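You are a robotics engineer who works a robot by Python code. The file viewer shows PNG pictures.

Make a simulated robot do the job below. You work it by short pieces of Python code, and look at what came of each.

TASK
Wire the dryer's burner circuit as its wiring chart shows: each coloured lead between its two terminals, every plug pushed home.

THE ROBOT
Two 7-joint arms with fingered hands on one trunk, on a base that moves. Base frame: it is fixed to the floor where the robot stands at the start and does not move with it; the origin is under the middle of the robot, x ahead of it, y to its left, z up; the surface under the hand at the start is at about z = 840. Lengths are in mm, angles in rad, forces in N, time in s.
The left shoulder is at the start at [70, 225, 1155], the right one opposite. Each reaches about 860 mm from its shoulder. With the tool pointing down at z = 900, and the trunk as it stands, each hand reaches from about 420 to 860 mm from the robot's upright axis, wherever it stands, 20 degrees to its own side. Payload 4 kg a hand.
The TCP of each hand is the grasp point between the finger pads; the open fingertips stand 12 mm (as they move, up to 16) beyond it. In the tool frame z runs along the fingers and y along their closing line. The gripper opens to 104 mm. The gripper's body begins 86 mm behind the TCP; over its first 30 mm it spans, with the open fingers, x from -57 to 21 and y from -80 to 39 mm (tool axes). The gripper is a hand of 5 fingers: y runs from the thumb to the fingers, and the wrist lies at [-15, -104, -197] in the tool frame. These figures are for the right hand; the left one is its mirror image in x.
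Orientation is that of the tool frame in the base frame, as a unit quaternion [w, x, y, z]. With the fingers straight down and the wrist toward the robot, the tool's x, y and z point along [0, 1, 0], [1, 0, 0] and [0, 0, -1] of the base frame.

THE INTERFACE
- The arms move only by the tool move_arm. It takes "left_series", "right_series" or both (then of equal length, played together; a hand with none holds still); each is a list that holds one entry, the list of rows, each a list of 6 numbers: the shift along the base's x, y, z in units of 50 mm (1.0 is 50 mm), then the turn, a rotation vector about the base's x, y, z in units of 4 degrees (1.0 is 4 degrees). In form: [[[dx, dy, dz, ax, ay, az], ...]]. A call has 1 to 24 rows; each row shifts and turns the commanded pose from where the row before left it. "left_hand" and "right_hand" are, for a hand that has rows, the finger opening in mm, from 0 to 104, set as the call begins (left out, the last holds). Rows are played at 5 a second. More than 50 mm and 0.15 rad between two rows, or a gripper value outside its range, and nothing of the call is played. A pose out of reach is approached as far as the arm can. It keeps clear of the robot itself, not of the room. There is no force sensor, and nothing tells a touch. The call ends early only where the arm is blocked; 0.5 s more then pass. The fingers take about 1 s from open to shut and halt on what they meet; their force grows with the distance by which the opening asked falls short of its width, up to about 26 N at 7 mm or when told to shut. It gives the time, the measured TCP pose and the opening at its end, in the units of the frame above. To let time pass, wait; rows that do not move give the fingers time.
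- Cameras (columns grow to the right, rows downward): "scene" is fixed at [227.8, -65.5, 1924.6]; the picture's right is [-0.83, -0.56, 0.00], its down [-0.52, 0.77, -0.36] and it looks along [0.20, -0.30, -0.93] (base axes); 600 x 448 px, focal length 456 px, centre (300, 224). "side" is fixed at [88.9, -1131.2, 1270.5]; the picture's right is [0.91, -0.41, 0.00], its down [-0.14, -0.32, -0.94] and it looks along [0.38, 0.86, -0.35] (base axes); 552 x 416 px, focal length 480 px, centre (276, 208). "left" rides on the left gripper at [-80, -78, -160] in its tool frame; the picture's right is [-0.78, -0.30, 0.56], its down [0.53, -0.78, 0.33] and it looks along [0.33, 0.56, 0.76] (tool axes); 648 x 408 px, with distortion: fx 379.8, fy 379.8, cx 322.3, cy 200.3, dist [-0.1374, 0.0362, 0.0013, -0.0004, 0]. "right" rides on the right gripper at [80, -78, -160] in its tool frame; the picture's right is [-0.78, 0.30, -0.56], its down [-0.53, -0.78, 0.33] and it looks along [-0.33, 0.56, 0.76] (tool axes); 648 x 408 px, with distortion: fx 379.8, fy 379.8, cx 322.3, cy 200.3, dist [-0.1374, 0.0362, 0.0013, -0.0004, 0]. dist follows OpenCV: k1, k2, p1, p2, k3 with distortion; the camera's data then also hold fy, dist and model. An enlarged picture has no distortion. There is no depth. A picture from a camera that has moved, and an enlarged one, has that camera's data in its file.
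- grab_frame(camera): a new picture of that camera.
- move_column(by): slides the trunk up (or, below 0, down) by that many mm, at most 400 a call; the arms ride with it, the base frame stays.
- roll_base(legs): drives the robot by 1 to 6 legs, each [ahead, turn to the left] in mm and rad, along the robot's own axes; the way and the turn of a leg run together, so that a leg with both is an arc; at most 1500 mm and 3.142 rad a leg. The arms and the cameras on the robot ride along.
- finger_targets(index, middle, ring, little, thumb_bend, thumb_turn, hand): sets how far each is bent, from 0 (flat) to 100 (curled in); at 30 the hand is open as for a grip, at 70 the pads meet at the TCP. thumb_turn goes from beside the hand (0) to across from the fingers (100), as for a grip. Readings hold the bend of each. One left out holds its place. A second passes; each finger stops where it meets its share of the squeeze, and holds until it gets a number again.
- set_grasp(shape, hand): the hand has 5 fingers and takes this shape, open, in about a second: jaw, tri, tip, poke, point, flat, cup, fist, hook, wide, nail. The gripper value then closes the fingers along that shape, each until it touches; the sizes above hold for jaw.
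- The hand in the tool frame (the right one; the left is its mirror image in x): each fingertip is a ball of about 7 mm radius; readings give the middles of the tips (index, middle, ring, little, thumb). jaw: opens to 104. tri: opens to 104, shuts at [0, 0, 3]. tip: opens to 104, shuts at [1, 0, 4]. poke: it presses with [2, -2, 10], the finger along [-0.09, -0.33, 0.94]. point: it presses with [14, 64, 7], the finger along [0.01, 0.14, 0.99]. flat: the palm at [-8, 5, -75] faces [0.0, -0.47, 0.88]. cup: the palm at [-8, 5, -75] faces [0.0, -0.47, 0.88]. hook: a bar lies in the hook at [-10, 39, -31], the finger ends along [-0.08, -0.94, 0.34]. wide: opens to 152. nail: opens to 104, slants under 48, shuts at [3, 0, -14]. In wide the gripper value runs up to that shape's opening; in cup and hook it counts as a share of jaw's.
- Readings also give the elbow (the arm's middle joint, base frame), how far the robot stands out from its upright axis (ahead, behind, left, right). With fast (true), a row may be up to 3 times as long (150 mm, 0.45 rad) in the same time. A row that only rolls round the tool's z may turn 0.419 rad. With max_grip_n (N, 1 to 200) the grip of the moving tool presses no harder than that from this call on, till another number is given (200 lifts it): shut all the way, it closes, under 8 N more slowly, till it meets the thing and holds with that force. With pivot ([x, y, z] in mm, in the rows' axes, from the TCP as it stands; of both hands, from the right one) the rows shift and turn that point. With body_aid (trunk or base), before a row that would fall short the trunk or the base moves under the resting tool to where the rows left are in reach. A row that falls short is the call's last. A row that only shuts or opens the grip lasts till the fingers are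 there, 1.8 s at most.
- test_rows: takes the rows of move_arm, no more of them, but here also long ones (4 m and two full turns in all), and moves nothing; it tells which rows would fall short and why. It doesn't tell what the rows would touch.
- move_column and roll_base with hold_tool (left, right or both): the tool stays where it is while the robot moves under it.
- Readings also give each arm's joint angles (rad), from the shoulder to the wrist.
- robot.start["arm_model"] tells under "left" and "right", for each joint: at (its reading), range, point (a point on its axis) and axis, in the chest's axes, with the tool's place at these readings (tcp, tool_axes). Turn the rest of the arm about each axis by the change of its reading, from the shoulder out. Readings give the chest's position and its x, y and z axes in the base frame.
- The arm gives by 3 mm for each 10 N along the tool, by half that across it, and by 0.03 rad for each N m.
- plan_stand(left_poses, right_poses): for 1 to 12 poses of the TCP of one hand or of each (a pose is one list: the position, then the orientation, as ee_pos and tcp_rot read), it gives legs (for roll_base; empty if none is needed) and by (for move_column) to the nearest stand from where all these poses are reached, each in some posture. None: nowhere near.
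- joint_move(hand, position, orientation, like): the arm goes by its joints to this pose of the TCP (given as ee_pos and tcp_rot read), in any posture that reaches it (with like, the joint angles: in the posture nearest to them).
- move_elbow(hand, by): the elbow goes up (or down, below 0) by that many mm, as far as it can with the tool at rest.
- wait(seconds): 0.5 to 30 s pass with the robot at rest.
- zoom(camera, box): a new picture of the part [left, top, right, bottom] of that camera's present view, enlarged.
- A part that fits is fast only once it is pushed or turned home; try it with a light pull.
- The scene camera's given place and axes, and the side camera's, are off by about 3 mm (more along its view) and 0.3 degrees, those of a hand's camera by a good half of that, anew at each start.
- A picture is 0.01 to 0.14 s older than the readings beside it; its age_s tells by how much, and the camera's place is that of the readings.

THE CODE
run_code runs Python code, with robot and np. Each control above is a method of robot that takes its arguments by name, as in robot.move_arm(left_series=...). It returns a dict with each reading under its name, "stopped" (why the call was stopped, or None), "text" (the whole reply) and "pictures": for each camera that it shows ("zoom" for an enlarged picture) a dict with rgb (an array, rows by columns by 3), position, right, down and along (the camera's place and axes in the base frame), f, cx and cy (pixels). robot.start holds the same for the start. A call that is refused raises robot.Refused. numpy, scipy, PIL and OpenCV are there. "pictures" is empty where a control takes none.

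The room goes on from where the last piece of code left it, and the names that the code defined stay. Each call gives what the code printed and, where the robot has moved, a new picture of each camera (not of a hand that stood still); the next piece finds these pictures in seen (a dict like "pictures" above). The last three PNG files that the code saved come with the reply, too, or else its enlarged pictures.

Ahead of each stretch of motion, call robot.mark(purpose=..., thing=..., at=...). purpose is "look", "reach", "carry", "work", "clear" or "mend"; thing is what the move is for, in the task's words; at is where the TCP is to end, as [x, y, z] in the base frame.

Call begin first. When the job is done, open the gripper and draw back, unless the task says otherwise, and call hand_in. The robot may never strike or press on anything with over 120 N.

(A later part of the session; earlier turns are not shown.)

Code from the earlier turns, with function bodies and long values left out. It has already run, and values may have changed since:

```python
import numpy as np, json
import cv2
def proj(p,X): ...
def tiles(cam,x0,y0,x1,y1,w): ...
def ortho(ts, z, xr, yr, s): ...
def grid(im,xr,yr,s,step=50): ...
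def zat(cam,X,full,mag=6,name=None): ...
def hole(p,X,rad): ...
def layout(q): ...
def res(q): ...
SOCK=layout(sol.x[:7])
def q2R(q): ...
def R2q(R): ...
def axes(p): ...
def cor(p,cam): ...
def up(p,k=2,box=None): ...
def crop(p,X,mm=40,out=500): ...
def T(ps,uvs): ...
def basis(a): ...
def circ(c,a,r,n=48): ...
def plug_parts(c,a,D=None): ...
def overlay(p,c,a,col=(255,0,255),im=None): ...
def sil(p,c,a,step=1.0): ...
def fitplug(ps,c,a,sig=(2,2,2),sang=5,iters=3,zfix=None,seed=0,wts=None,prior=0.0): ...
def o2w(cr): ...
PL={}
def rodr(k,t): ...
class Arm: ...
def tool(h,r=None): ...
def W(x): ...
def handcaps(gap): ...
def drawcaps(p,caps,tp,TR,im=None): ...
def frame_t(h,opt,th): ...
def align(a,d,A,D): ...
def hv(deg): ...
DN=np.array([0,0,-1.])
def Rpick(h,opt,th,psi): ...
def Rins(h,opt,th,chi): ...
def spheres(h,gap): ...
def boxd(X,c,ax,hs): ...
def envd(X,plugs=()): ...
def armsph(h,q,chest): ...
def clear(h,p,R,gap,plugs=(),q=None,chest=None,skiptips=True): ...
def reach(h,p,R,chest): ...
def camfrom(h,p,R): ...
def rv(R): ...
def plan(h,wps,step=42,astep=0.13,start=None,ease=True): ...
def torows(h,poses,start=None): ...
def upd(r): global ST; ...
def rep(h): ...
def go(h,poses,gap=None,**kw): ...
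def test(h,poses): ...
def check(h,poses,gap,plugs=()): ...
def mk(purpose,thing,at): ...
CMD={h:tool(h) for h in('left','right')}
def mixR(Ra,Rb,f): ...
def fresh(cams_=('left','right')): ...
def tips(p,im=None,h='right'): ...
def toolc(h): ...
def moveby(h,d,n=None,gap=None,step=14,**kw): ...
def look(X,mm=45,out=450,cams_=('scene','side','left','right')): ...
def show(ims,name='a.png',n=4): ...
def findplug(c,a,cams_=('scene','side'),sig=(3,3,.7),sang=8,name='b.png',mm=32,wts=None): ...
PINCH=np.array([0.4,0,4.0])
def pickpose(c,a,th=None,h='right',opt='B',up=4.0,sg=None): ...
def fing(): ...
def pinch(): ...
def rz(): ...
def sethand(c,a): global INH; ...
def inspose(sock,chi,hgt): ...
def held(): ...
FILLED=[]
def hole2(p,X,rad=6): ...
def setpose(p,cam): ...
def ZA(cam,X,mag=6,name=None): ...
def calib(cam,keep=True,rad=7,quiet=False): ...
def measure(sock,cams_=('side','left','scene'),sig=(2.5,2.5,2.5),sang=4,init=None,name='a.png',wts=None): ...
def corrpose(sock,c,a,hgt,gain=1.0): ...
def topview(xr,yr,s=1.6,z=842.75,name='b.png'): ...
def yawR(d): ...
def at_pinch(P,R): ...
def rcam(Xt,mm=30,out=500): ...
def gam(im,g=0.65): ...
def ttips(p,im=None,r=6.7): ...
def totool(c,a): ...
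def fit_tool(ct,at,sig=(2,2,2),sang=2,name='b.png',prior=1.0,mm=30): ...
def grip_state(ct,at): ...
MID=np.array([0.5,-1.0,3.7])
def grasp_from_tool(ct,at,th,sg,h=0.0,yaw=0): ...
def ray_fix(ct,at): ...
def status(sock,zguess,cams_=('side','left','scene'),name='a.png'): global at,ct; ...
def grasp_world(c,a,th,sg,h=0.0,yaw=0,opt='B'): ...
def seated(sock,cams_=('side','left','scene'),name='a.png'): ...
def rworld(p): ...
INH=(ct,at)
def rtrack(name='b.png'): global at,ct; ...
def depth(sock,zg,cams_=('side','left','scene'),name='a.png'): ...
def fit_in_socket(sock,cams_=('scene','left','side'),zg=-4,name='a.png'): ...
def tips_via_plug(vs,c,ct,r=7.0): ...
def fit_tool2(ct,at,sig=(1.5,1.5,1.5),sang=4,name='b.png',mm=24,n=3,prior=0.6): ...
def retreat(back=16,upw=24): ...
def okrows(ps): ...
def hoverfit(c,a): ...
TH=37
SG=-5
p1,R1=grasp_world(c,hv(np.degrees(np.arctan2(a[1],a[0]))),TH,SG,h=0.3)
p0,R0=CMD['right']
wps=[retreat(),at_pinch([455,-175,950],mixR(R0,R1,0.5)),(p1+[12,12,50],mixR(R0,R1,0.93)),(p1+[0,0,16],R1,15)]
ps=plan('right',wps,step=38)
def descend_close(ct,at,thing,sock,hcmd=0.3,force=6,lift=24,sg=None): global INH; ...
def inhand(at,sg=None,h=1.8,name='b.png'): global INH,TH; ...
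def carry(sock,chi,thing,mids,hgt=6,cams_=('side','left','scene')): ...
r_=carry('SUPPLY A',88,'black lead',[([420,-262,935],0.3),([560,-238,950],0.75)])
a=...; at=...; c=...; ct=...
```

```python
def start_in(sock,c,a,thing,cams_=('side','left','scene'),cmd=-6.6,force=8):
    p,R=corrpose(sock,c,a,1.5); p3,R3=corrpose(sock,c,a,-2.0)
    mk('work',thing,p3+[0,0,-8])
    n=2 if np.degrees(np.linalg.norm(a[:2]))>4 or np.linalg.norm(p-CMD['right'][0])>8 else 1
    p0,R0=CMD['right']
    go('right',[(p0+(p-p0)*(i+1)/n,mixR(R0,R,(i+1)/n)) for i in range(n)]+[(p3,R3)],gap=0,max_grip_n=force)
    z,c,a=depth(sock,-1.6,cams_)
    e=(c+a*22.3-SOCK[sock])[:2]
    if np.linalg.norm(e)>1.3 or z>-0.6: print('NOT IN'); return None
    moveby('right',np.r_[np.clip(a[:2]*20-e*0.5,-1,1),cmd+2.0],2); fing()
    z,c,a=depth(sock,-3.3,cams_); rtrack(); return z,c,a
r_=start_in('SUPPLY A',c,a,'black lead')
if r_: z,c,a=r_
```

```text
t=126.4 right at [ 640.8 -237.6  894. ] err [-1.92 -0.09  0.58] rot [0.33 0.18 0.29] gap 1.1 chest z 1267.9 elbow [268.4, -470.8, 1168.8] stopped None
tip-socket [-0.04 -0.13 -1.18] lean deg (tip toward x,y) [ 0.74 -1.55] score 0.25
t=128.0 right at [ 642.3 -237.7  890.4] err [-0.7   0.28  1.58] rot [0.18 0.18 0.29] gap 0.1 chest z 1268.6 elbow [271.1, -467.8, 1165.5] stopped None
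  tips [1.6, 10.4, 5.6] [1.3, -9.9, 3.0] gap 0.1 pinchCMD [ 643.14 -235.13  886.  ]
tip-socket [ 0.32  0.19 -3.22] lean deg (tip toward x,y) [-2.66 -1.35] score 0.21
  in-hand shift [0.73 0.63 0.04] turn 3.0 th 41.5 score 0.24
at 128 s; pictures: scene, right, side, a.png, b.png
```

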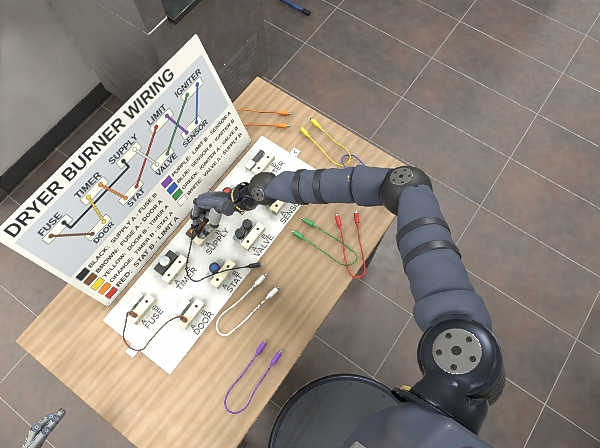

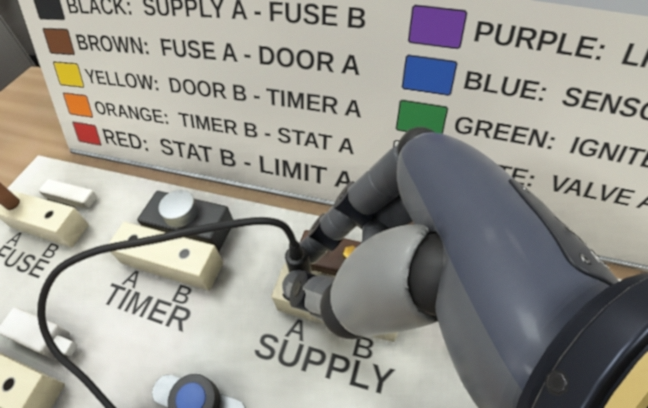

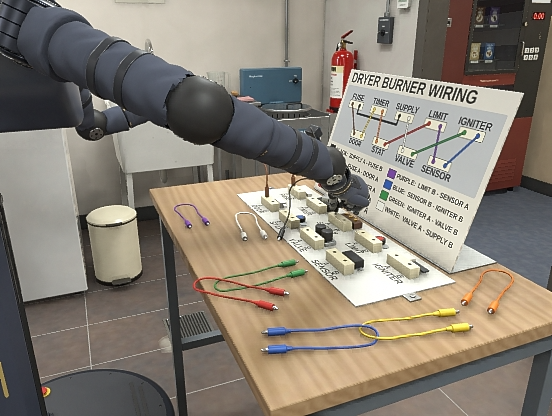

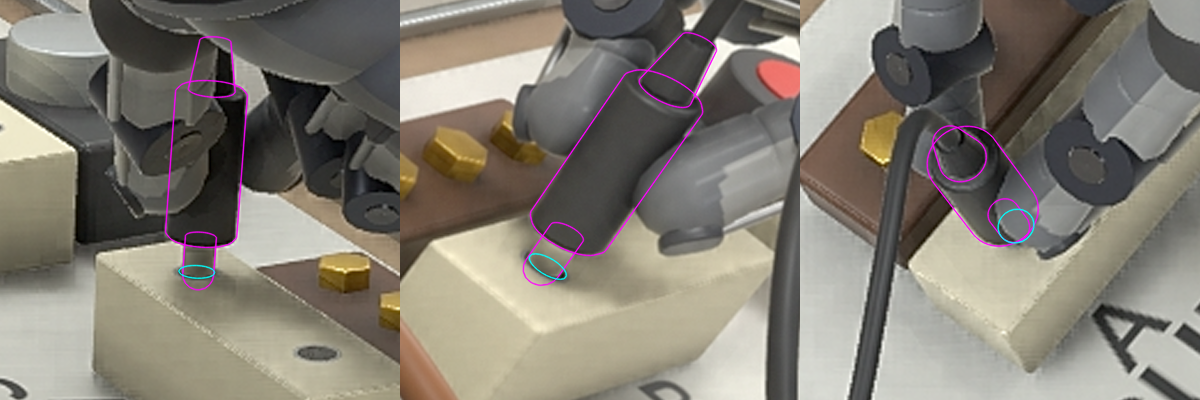

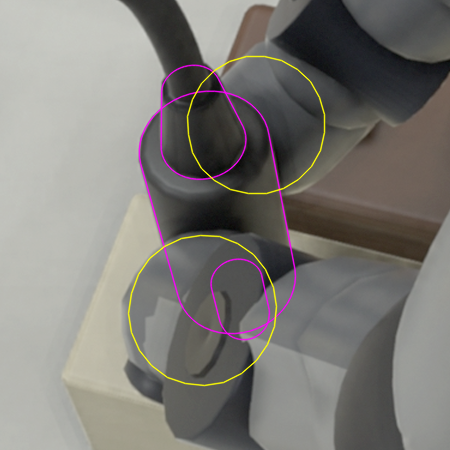

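```python
def regrip(sock,z,c,a,cams_=('side','left','scene'),extra=None,h=-1.4,sg=-4.5,Rn=None):
    """loosen, shift the tips just past the plug's axis, close again"""
    global ct,at
    extra=max(0,min(2.5,(3.8+z)*2.2)) if extra is None else extra
    if extra>0.3: moveby('right',np.r_[np.clip(a[:2]*15,-1,1),-extra],1)
    moveby('right',[0,0,0],1,gap=18)
    c,a=measure(sock,cams_,sig=(.7,.7,1.2),sang=4,init=(SOCK[sock]+[0,0,22.3-3.8],DN))
    R=CMD['right'][1]; at=R.T@a; d=np.cross([0,1,0],at); d*=np.sign(d[2])/np.linalg.norm(d)
    ct,at,s_=fit_tool2(MID+d*3.5-at*0.5,at,(2,2,2),1.5,mm=25); g=grip_state(ct,at); print('loose',g,round(s_,2))
    return c,a,s_
c,a,s_=regrip('SUPPLY A',z,c,a)
```

```text
t=128.6 right at [ 642.  -240.1  889.2] err [-0.3  -1.76  1.64] rot [0.15 0.06 0.16] gap 1.3 chest z 1268.6 elbow [269.5, -468.6, 1163.7] stopped None
t=130.1 right at [ 642.6 -238.4  886.8] err [ 0.3  -0.06 -0.76] rot [0.07 0.29 0.24] gap 16.5 chest z 1268.6 elbow [266.8, -471.9, 1161.8] stopped None
tip-socket [-0.03 -0.22 -3.8 ] lean deg (tip toward x,y) [-1.93 -5.33] score 0.28
loose {'s': 0.1, 'h': 4.5, 'lat': 1.9, 'sep': 33.7, 'th': 44.1, 'skew': -1.0} 0.38
at 130 s; pictures: scene, right, side, a.png, b.png
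```

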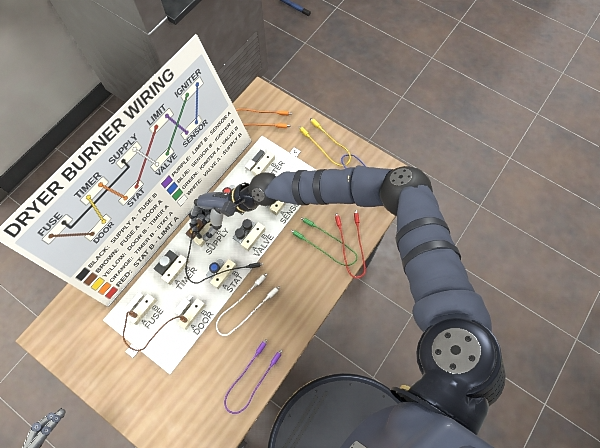

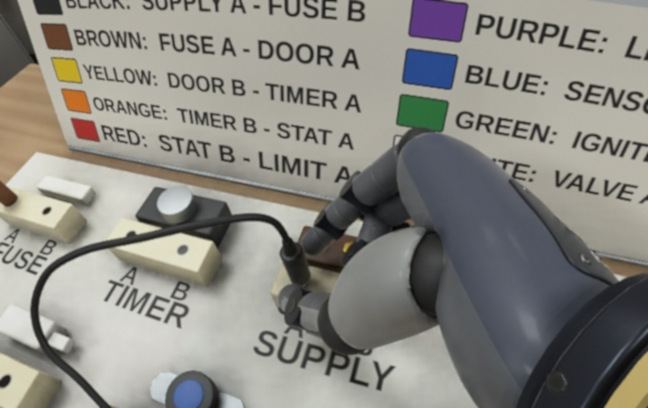

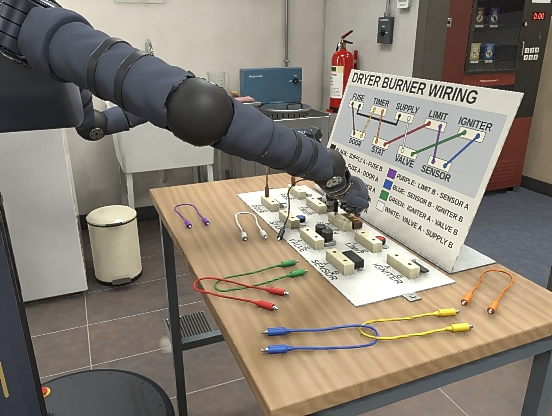

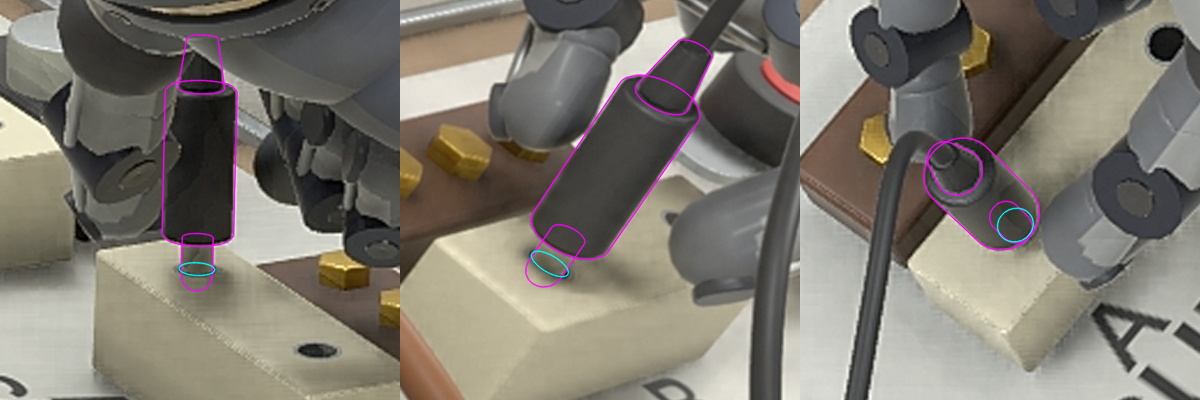

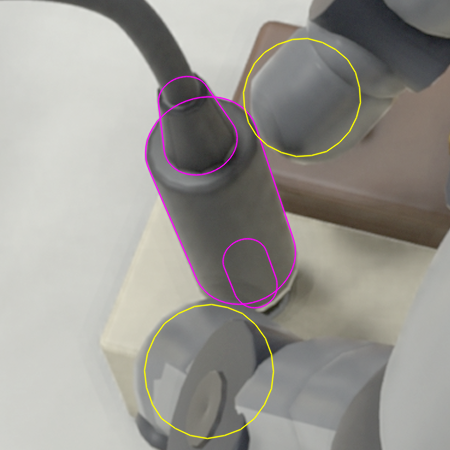

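```python
def reclose(h=-1.4,sg=-4.8,Rn=None):
    global ct,at
    p,R=CMD['right']; cw=p+R@ct; aw=R@at; Rn=R if Rn is None else Rn
    dw=np.cross(Rn[:,1],aw); dw*=np.sign(dw@Rn[:,2])/np.linalg.norm(dw)
    p1=cw+aw*sg-dw*h-Rn@MID
    go('right',plan('right',[(p1,Rn)],step=6,astep=0.07,ease=False))
    c1,a1,s_=fit_tool2(Rn.T@(cw-p1),Rn.T@aw,(1,1,1),1,None,n=1); g=grip_state(c1,a1); print('astride',g,round(s_,2))
    d=np.zeros(3)
    if s_>0.15 and abs(g['h']-h)>0.7: d=dw*(g['h']-h); go('right',[(p1+d,Rn)])
    moveby('right',[0,0,0],2,gap=0,max_grip_n=6)
    ct,at=inhand(a1,sg,h); return grip_state(ct,at)
def push_home(sock,c,a,cams_=('side','left','scene'),force=12):
    z=(c+a*22.3-SOCK[sock])[2]; zh=CMD['right'][0][2]-(9.4+z)     # commanded height, unloaded, when home
    p,R=CMD['right']; lat=np.r_[a[:2]*24,0]
    go('right',[(p+lat*0.7+[0,0,-1],R),(p+lat+[0,0,-4],R),(p+lat+[0,0,-7],R)],gap=0,max_grip_n=force); fing()
    z,c,a=depth(sock,-5.5,cams_); sl=rtrack()
    for st in(5.0,2.0,2.0):
        if z<-8.6: break
        if sl>1.3: print('SLIP'); return False
        moveby('right',np.r_[np.clip(a[:2]*18,-1.2,1.2),-st],2 if st>3 else 1); fing(); z,c,a=depth(sock,-8,cams_); sl=rtrack()
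    if z>=-8.6: print('NOT HOME'); return False
    moveby('right',[0,0,zh+2.3-CMD['right'][0][2]],2); fing(); z,c,a=depth(sock,-9,cams_)
    print('after pull',round(z,2)); return z<-8.6
g=reclose()
if -2.7<g['h']<0.0:
    ok=push_home('SUPPLY A',c,a)
```

```text
t=130.9 right at [ 645.2 -233.8  891.8] err [-0.02 -1.8  -0.1 ] rot [0.07 0.29 0.24] gap 16.4 chest z 1269.3 elbow [273.3, -467.7, 1165.0] stopped None
astride {'s': -4.6, 'h': -1.1, 'lat': -1.2, 'sep': 33.7, 'th': 44.6, 'skew': -1.4} 0.3
t=132.4 right at [ 644.7 -234.   891.3] err [-0.52 -2.   -0.6 ] rot [0.07 0.29 0.24] gap 3.3 chest z 1269.3 elbow [273.3, -467.7, 1165.0] stopped None
held {'s': -4.3, 'h': -1.8, 'lat': -0.3, 'sep': 21.5, 'th': 45.3, 'skew': -5.0} 0.24
t=133.4 right at [ 644.3 -233.5  888.8] err [-0.11  0.73  3.9 ] rot [ 0.5  -0.    0.32] gap 3.8 chest z 1267.7 elbow [268.6, -464.3, 1163.6] stopped None
  tips [0.5, 9.4, 4.2] [1.0, -11.2, 3.4] gap 3.8 pinchCMD [ 644.55 -231.37  882.08]
tip-socket [ 0.24  0.2  -4.65] lean deg (tip toward x,y) [-3.41 -1.77] score 0.2
  in-hand shift [ 0.29  0.66 -0.17] turn 1.3 th 44.1 score 0.23
t=134.2 right at [ 643.7 -235.9  887.6] err [ 0.36 -1.12  7.7 ] rot [ 0.58 -0.33  0.03] gap 4.4 chest z 1267.7 elbow [272.5, -463.5, 1158.8] stopped None
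  tips [0.6, 9.9, 5.3] [1.0, -11.2, 3.4] gap 4.4 pinchCMD [ 643.48 -231.93  877.08]
tip-socket [ 0.62  0.31 -5.92] lean deg (tip toward x,y) [-2.27 -0.68] score 0.16
  in-hand shift [ 0.22  0.3  -0.03] turn 1.5 th 42.6 score 0.23
t=134.9 right at [ 643.3 -235.1  884.1] err [ 0.68 -0.1   6.2 ] rot [ 0.58 -0.33  0.03] gap 4.4 chest z 1267.6 elbow [268.8, -465.2, 1159.1] stopped None
  tips [0.6, 9.9, 5.3] [1.0, -11.2, 3.4] gap 4.4 pinchCMD [ 642.76 -232.14  875.08]
tip-socket [-0.31  0.04 -8.54] lean deg (tip toward x,y) [-2.4   2.38] score 0.17
  in-hand shift [-0.05  0.23 -0.13] turn 2.2 th 40.5 score 0.23
t=135.4 right at [ 640.4 -233.4  879.7] err [-1.47  0.85  3.8 ] rot [ 0.43  0.03 -0.02] gap 4.3 chest z 1267.6 elbow [273.4, -466.0, 1154.8] stopped None
  tips [8.8, 8.1, 5.6] [0.5, -10.4, 3.2] gap 4.3 pinchCMD [ 642.01 -231.39  873.08]
tip-socket [ 0.59 -0.61 -9.75] lean deg (tip toward x,y) [ 2.46 -3.68] score 0.15
  in-hand shift [ 0.24  0.26 -0.01] turn 2.0 th 42.4 score 0.17
t=136.3 right at [ 638.2 -230.8  891.6] err [-3.67  3.45  3.  ] rot [0.43 0.07 0.34] gap 3.0 chest z 1267.6 elbow [268.8, -468.3, 1166.8] stopped None
  tips [3.0, 2.1, 2.4] [-1.5, -5.3, 2.2] gap 3.0 pinchCMD [ 642.01 -231.39  885.78]
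tip-socket [-0.97 -1.09 -9.05] lean deg (tip toward x,y) [-5.76  2.57] score 0.14
after pull -9.05
at 137 s; pictures: scene, right, side, b.png, a.png
```

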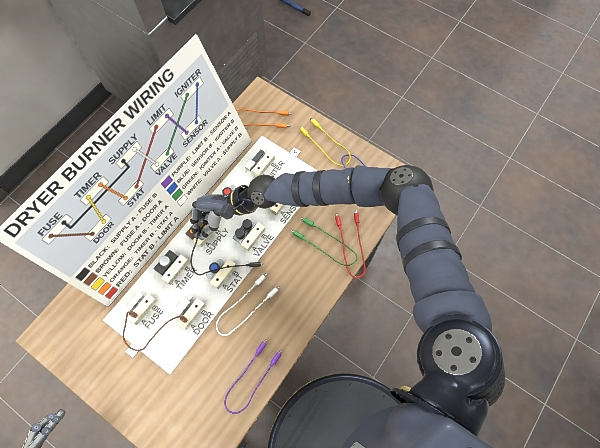

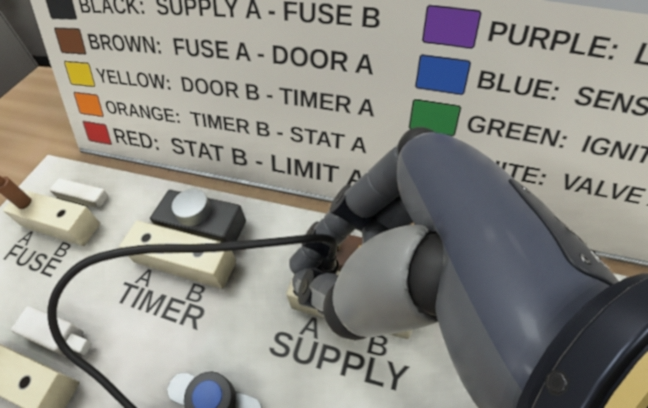

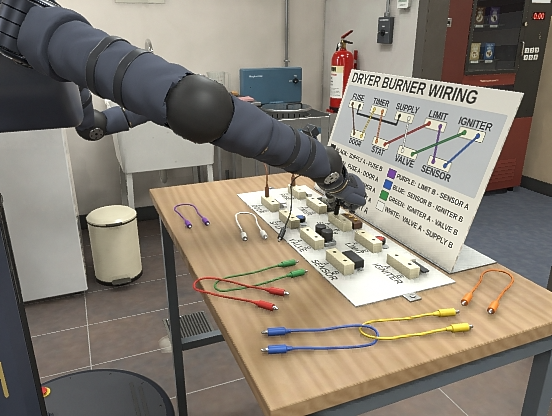

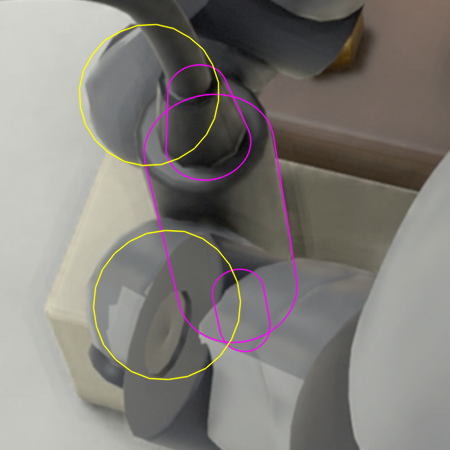

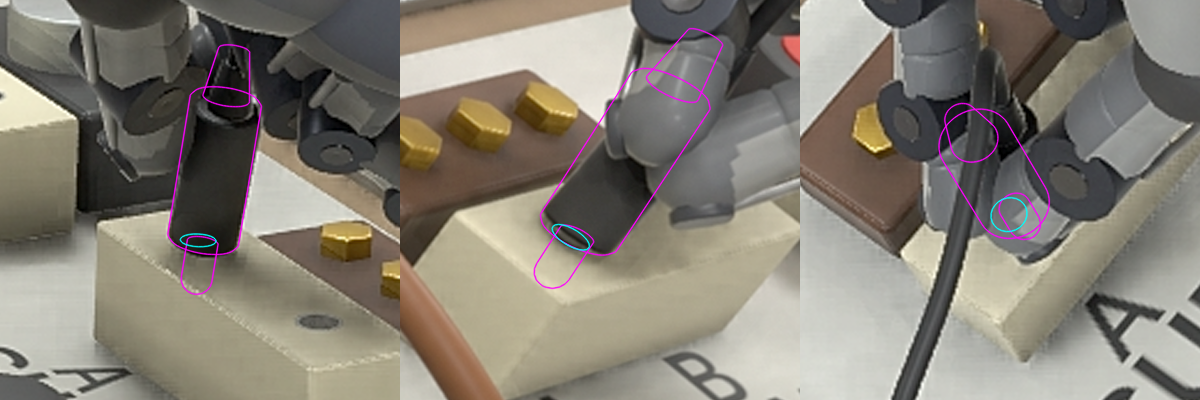

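```python
mk('clear','black lead',CMD['right'][0])
moveby('right',[0,0,0],1,gap=20); fing()
c,a=measure('SUPPLY A',sig=(.6,.6,1.5),sang=3,init=(SOCK['SUPPLY A']+[0,0,13.3],DN))
R=CMD['right'][1]; at=R.T@a
ct,at,s_=fit_tool2(MID+at*7,at,(2.5,2.5,2.5),1.5,mm=25); print(grip_state(ct,at),s_)
```

```text
t=138.2 right at [ 639.9 -235.8  889.9] err [-1.97 -1.55  1.3 ] rot [0.15 0.26 0.06] gap 21.6 chest z 1268.8 elbow [264.4, -468.1, 1165.9] stopped None
  tips [0.6, 17.9, 4.2] [-0.5, -18.8, 3.0] gap 21.6 pinchCMD [ 642.01 -231.39  885.78]
tip-socket [ 0.02  0.06 -8.54] lean deg (tip toward x,y) [1.63 2.35] score 0.31
{'s': -7.2, 'h': -2.1, 'lat': 2.4, 'sep': 36.7, 'th': 37.9, 'skew': -1.2} 0.25675541004549457
at 138 s; pictures: scene, right, side, a.png, b.png
```

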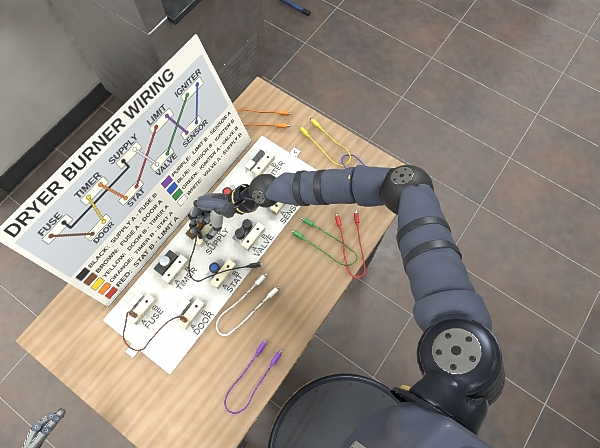

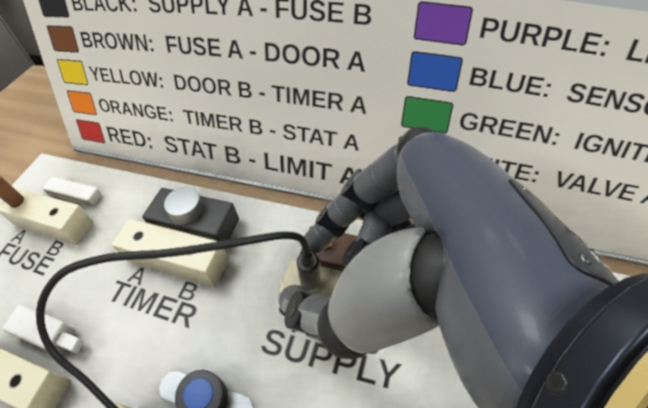

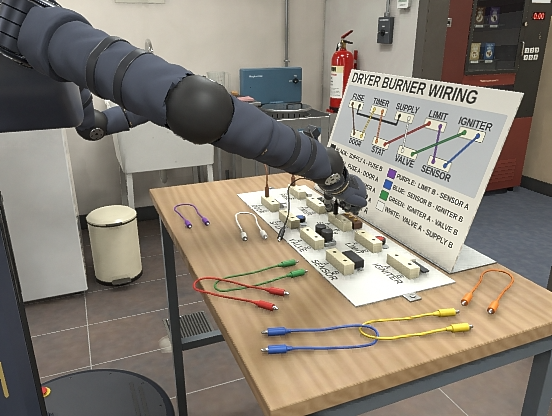

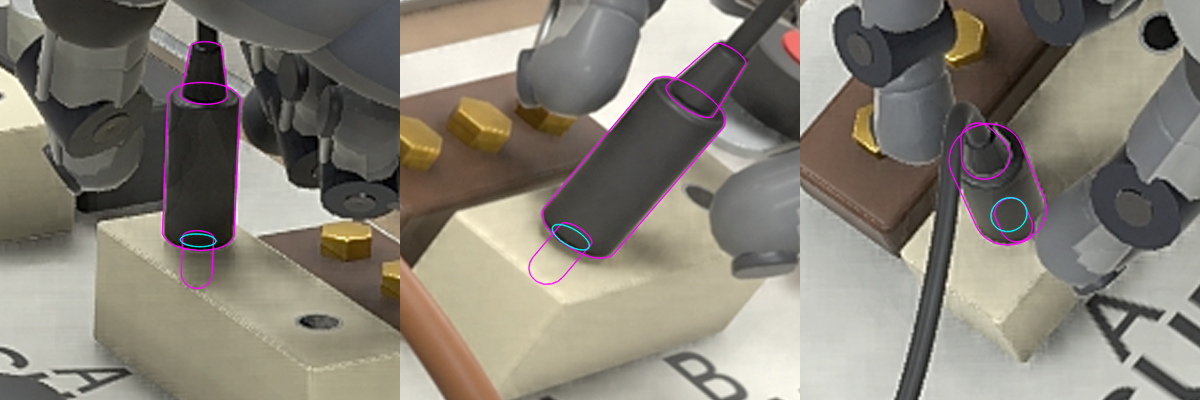

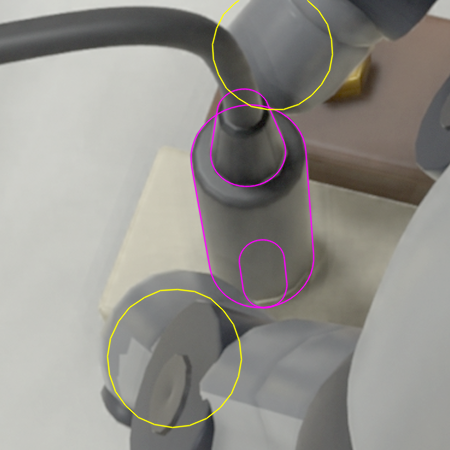

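```python
mk('mend','black lead',CMD['right'][0]+[0,0,-5])
g=reclose(h=-0.5,sg=-5)
if -1.8<g['h']<0.8:
    z0=CMD['right'][0][2]
    moveby('right',np.r_[a[:2]*18,-6.5],3,gap=0,max_grip_n=10); fing(); z,c,a=depth('SUPPLY A',-9.3); rtrack()
    moveby('right',[0,0,7.7],2); fing(); z,c,a=depth('SUPPLY A',-9.3)
```

```text
t=138.9 right at [ 642.  -237.2  888. ] err [-2.89 -1.    1.83] rot [0.33 0.23 0.14] gap 20.5 chest z 1268.8 elbow [270.1, -467.4, 1161.0] stopped None
astride {'s': -4.4, 'h': -0.2, 'lat': -0.4, 'sep': 36.6, 'th': 38.2, 'skew': -1.5} 0.28
t=140.2 right at [ 642.4 -237.3  887.6] err [-2.49 -1.1   1.43] rot [0.33 0.08 0.09] gap 8.0 chest z 1268.8 elbow [268.9, -464.6, 1161.5] stopped None
held {'s': -3.8, 'h': -0.9, 'lat': 0.2, 'sep': 23.3, 'th': 38.2, 'skew': -0.1} 0.21
t=141.3 right at [ 645.3 -237.2  885.2] err [-0.1  -1.74  5.53] rot [ 0.4  -0.15  0.01] gap 6.8 chest z 1268.8 elbow [268.5, -465.9, 1156.6] stopped None
  tips [2.3, 9.4, 5.1] [1.7, -11.7, 3.5] gap 6.8 pinchCMD [ 645.54 -232.61  876.85]
tip-socket [-0.01 -0.15 -9.04] lean deg (tip toward x,y) [-2.51 -1.82] score 0.19
  in-hand shift [0.75 0.23 0.25] turn 2.2 th 40.3 score 0.21
t=142.2 right at [ 644.4 -235.9  886.1] err [-1.   -0.44 -1.27] rot [0.15 0.26 0.06] gap 6.4 chest z 1269.6 elbow [270.4, -467.3, 1161.0] stopped None
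  tips [1.4, 9.7, 5.8] [0.0, -12.7, 1.2] gap 6.4 pinchCMD [ 645.54 -232.61  884.55]
tip-socket [-0.07 -0.16 -8.8 ] lean deg (tip toward x,y) [-1.4  -0.58] score 0.23
at 142 s; pictures: scene, right, side, b.png, a.png
```

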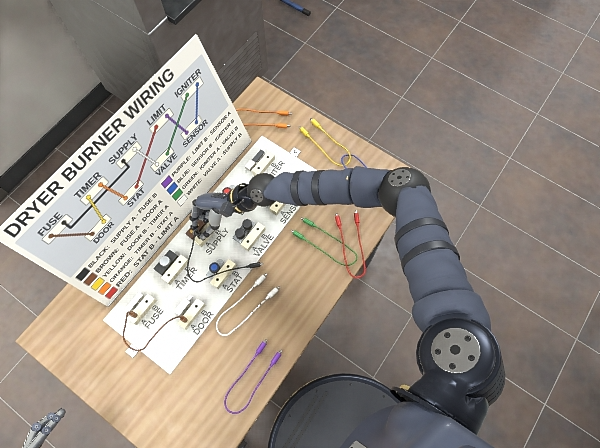

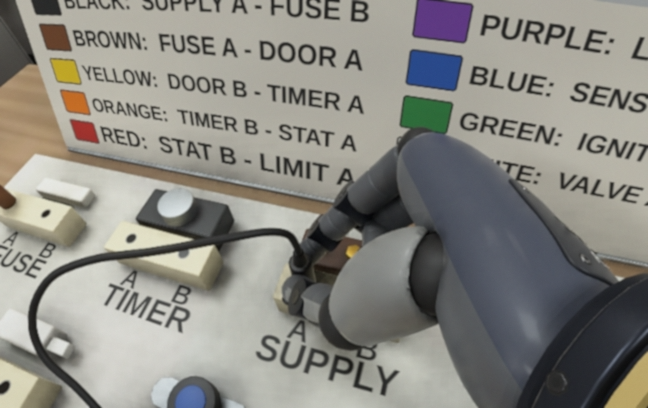

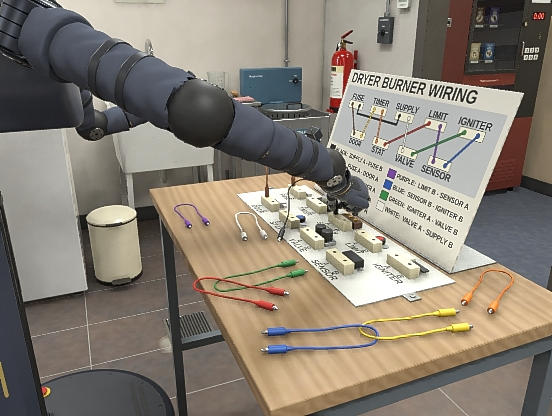

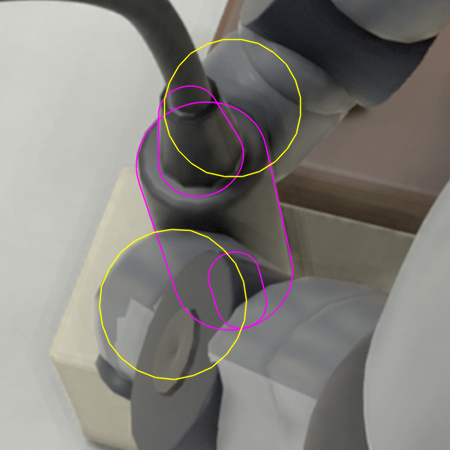

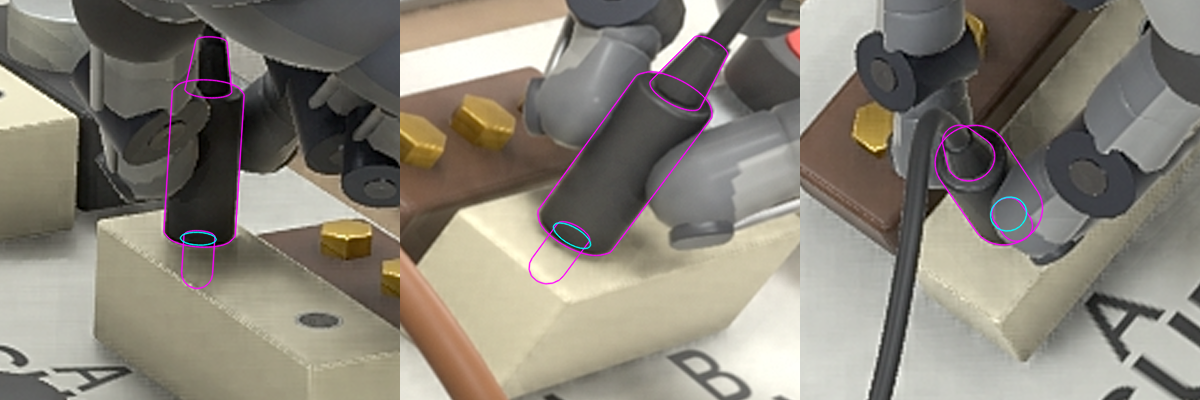

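```python
moveby('right',[0,0,-3.0],1); moveby('right',[0,0,0],1,gap=21); fing()
def seatview(socks,cam='side',name='a.png',mm=21,out=400):
    ims=[]
    for k in socks:
        S=SOCK[k]; p=look(S+[0,0,13],mm,out,(cam,))[0]; im=gam(p['rgb'],.6)
        for zz in(0,26):
            E=np.round((proj(p,circ(S+[0,0,zz],DN,6.0,40))-.5)*16).astype(np.int32)
            for e in E: cv2.circle(im,tuple(int(x) for x in e),10,(0,255,255),-1,cv2.LINE_AA,4)
        cv2.putText(im,k,(4,16),0,0.55,(255,255,0),1); ims.append(im)
    return ims
show(seatview(['FUSE A','DOOR A','SUPPLY A'])+seatview(['FUSE A','DOOR A','SUPPLY A'],'left'),'a.png',3)
_=measure('SUPPLY A',sig=(.4,.4,1.2),sang=2,init=(SOCK['SUPPLY A']+[0,0,13],DN),name='b.png')
```

```text
t=142.6 right at [ 644.5 -235.9  885.8] err [-0.9  -0.44  1.43] rot [0.33 0.08 0.09] gap 6.4 chest z 1267.5 elbow [269.4, -464.4, 1157.1] stopped None
t=144.1 right at [ 644.6 -237.5  884.5] err [-0.8  -2.04  0.13] rot [0.18 0.08 0.09] gap 23.0 chest z 1267.5 elbow [269.4, -464.4, 1157.1] stopped None
  tips [0.6, 18.6, 4.4] [-0.5, -18.3, 3.3] gap 23.0 pinchCMD [ 645.54 -232.61  881.55]
tip-socket [-0.04 -0.15 -8.82] lean deg (tip toward x,y) [-1.29 -0.68] score 0.3
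at 144 s; pictures: scene, right, side, a.png, b.png
```

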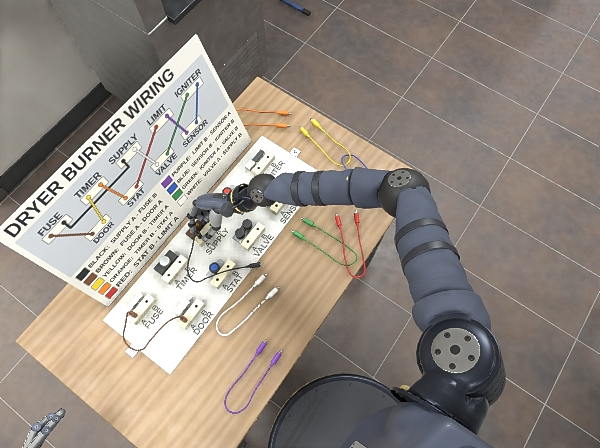

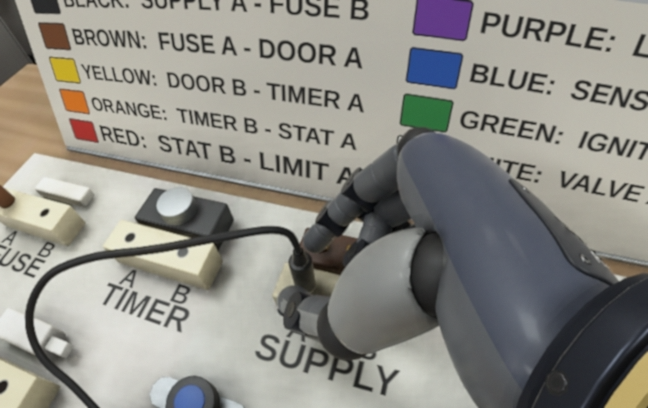

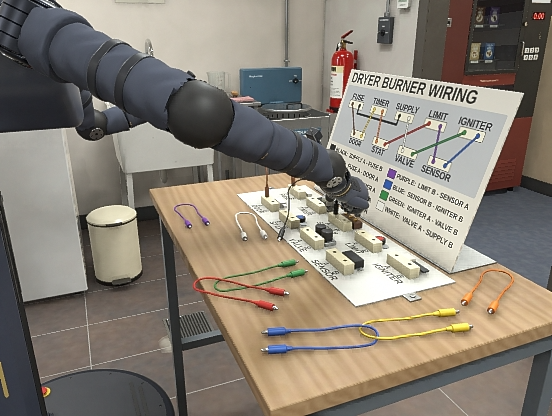

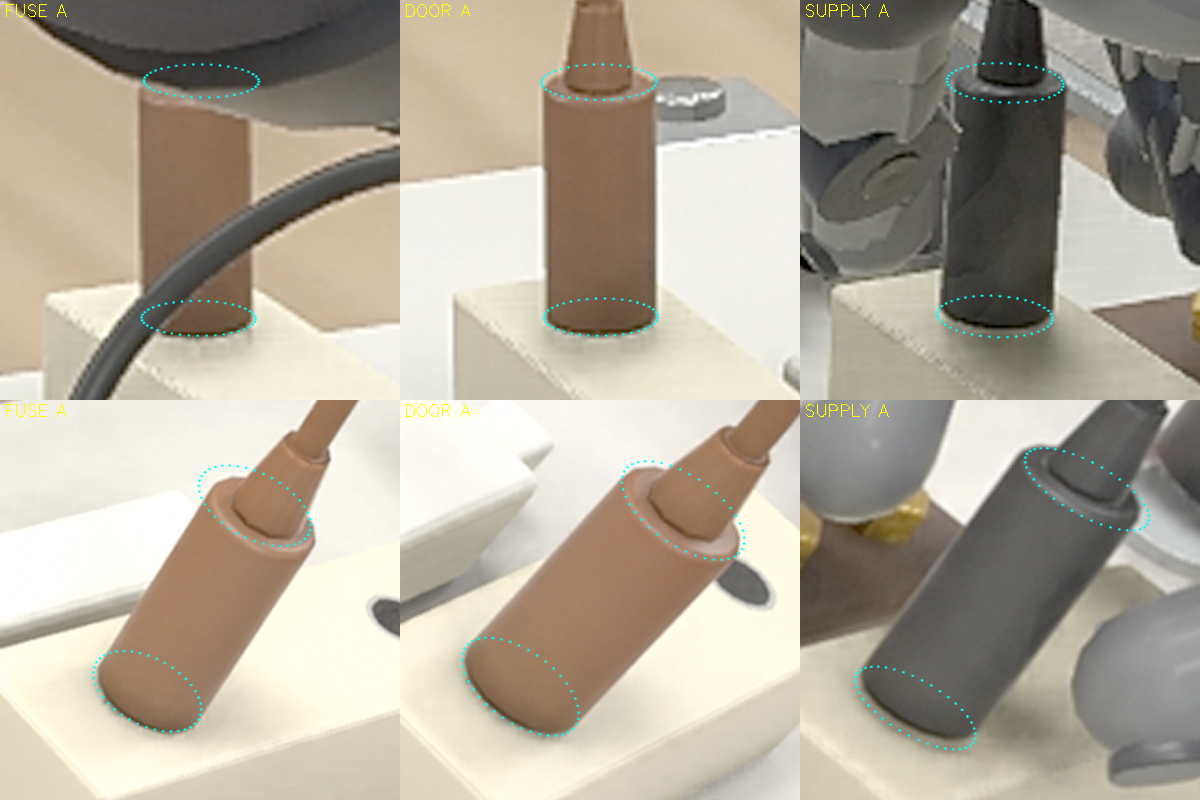

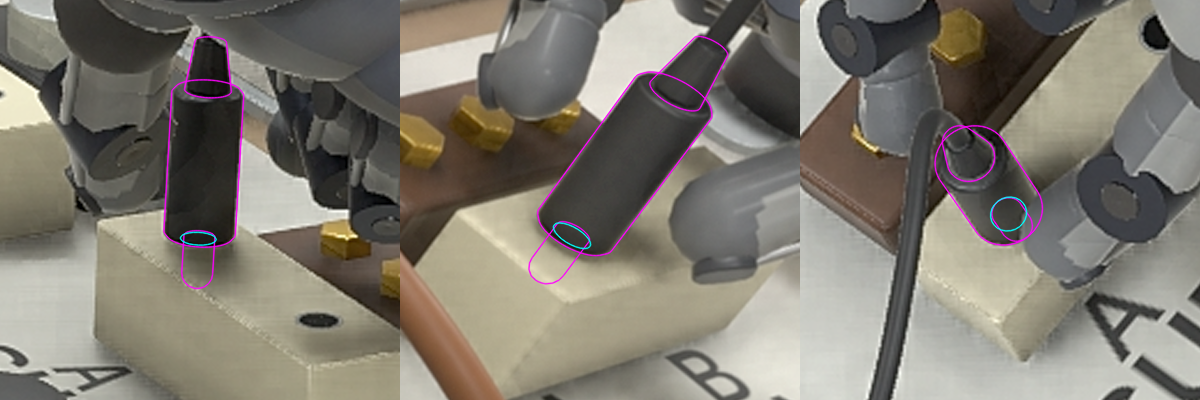

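```python
c,a=_; R=CMD['right'][1]; at=R.T@a
ct,at,s_=fit_tool2(MID+at*2,at,(2,2,2),1.5,None,mm=25); print(grip_state(ct,at),s_)
mk('work','black lead',CMD['right'][0]+[0,0,-9])
g=reclose(h=-0.3,sg=-5)
if -1.6<g['h']<0.5:
    z0=CMD['right'][0][2]
    moveby('right',np.r_[a[:2]*20+[-0.8,0],-8],3,gap=0,max_grip_n=13); fing(); z,c,a=depth('SUPPLY A',-9.3); sl=rtrack()
    if z>-9.3 and sl<1.3:
        moveby('right',np.r_[a[:2]*15,-3],1); fing(); z,c,a=depth('SUPPLY A',-9.3); sl=rtrack()
```

```text
{'s': -2.1, 'h': 0.3, 'lat': -1.5, 'sep': 36.9, 'th': 40.2, 'skew': -2.2} 0.31512877923884614
t=144.6 right at [ 645.6 -236.4  888.3] err [ 0.38 -1.24  1.37] rot [0.36 0.11 0.01] gap 23.0 chest z 1267.5 elbow [270.2, -463.2, 1164.2] stopped None
astride {'s': -5.1, 'h': 0.5, 'lat': -2.1, 'sep': 36.9, 'th': 40.1, 'skew': -2.3} 0.31
t=145.3 right at [ 644.  -235.3  888.4] err [-1.25 -0.94  1.48] rot [0.22 0.13 0.19] gap 23.0 chest z 1267.5 elbow [269.0, -465.6, 1161.1] stopped None
t=147.0 right at [ 643.6 -235.5  888.4] err [-1.65 -1.14  1.48] rot [0.25 0.16 0.11] gap 9.1 chest z 1267.5 elbow [269.8, -463.1, 1162.3] stopped None
held {'s': -5.0, 'h': -0.9, 'lat': -0.1, 'sep': 23.3, 'th': 42.1, 'skew': -3.5} 0.22
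t=147.9 right at [ 645.  -235.7  884.5] err [ 1.   -1.1   5.58] rot [ 0.33 -0.07  0.03] gap 8.7 chest z 1267.7 elbow [271.0, -467.0, 1154.7] stopped None
  tips [0.7, 9.5, 3.6] [1.5, -11.4, 3.0] gap 8.7 pinchCMD [ 644.14 -231.74  876.1 ]
tip-socket [-0.07 -0.22 -9.41] lean deg (tip toward x,y) [-1.51 -3.94] score 0.2
  in-hand shift [-0.28  0.04 -0.15] turn 3.7 th 45.4 score 0.18
at 148 s; pictures: scene, right, side, a.png, b.png
```

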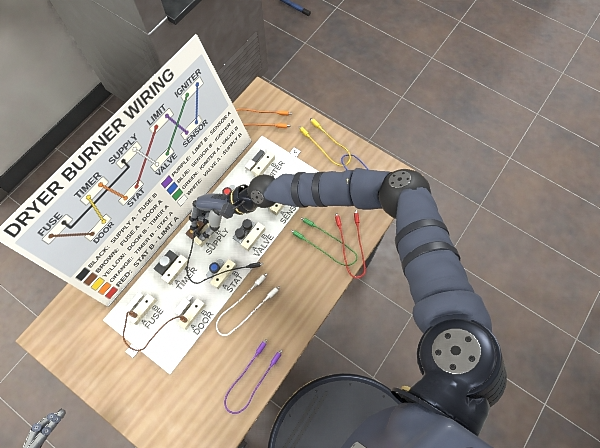

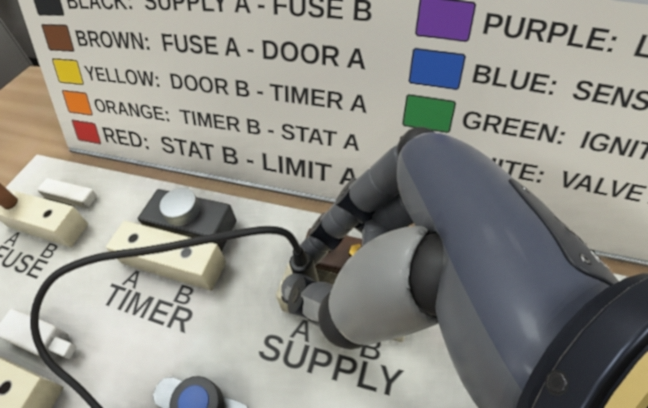

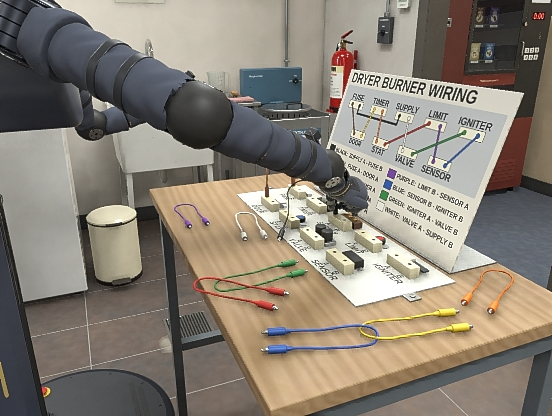

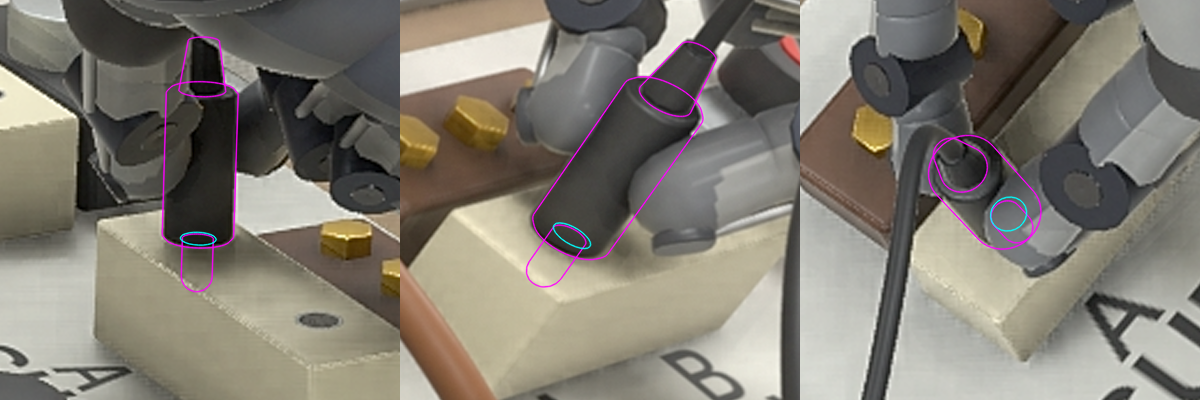

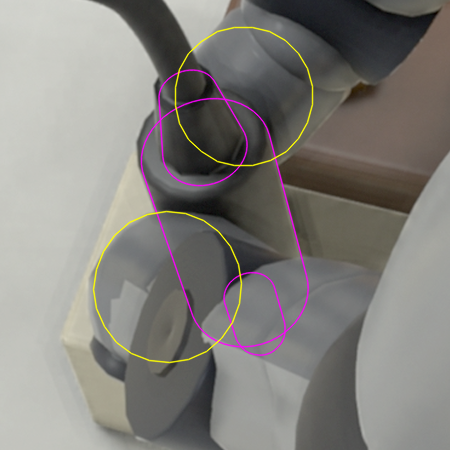

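```python
moveby('right',[-0.3,-1.0,-2.5],1); fing(); z,c,a=depth('SUPPLY A',-9.4)
moveby('right',[0,0,z0-0.7+2.0-CMD['right'][0][2]],3); fing(); z,c,a=depth('SUPPLY A',-9.4)
mk('clear','black lead',CMD['right'][0])
moveby('right',[0,0,0],1,gap=21)
show(seatview(['DOOR A','SUPPLY A'])+seatview(['SUPPLY A'],'left'),'a.png',3)
_=measure('SUPPLY A',sig=(.4,.4,1.2),sang=2,init=(SOCK['SUPPLY A']+[0,0,13],DN),name=None or 'c.png')
X=np.array([480,-250,855.]); vs=look(X,50,450,('scene','side','left')); show([gam(p['rgb'],.8) for p in vs],'b.png')
import os; os.remove('c.png')
```

```text
t=148.4 right at [ 643.8 -236.1  883.4] err [ 0.1  -0.5   6.98] rot [ 0.58 -0.28 -0.12] gap 8.8 chest z 1267.7 elbow [269.3, -466.4, 1156.1] stopped None
  tips [0.7, 9.5, 3.6] [1.5, -11.4, 3.0] gap 8.8 pinchCMD [ 643.84 -232.74  873.6 ]
tip-socket [ 0.17 -0.45 -9.68] lean deg (tip toward x,y) [-1.69 -3.94] score 0.19
t=149.3 right at [ 643.4 -234.7  886.2] err [-0.3   0.9  -2.02] rot [0.25 0.16 0.11] gap 7.9 chest z 1265.0 elbow [270.5, -467.2, 1163.1] stopped None
  tips [1.6, 9.7, 3.5] [-0.1, -12.3, 2.5] gap 7.9 pinchCMD [ 643.84 -232.74  885.4 ]
tip-socket [-0.22 -0.29 -9.39] lean deg (tip toward x,y) [0.96 0.32] score 0.19
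t=150.8 right at [ 641.3 -237.1  889.1] err [-2.4  -1.5   0.88] rot [0.25 0.16 0.11] gap 20.4 chest z 1266.2 elbow [269.8, -468.9, 1165.5] stopped None
tip-socket [ 0.13  0.09 -9.7 ] lean deg (tip toward x,y) [1.23 0.38] score 0.31
at 151 s; pictures: scene, right, side, a.png, b.png
```

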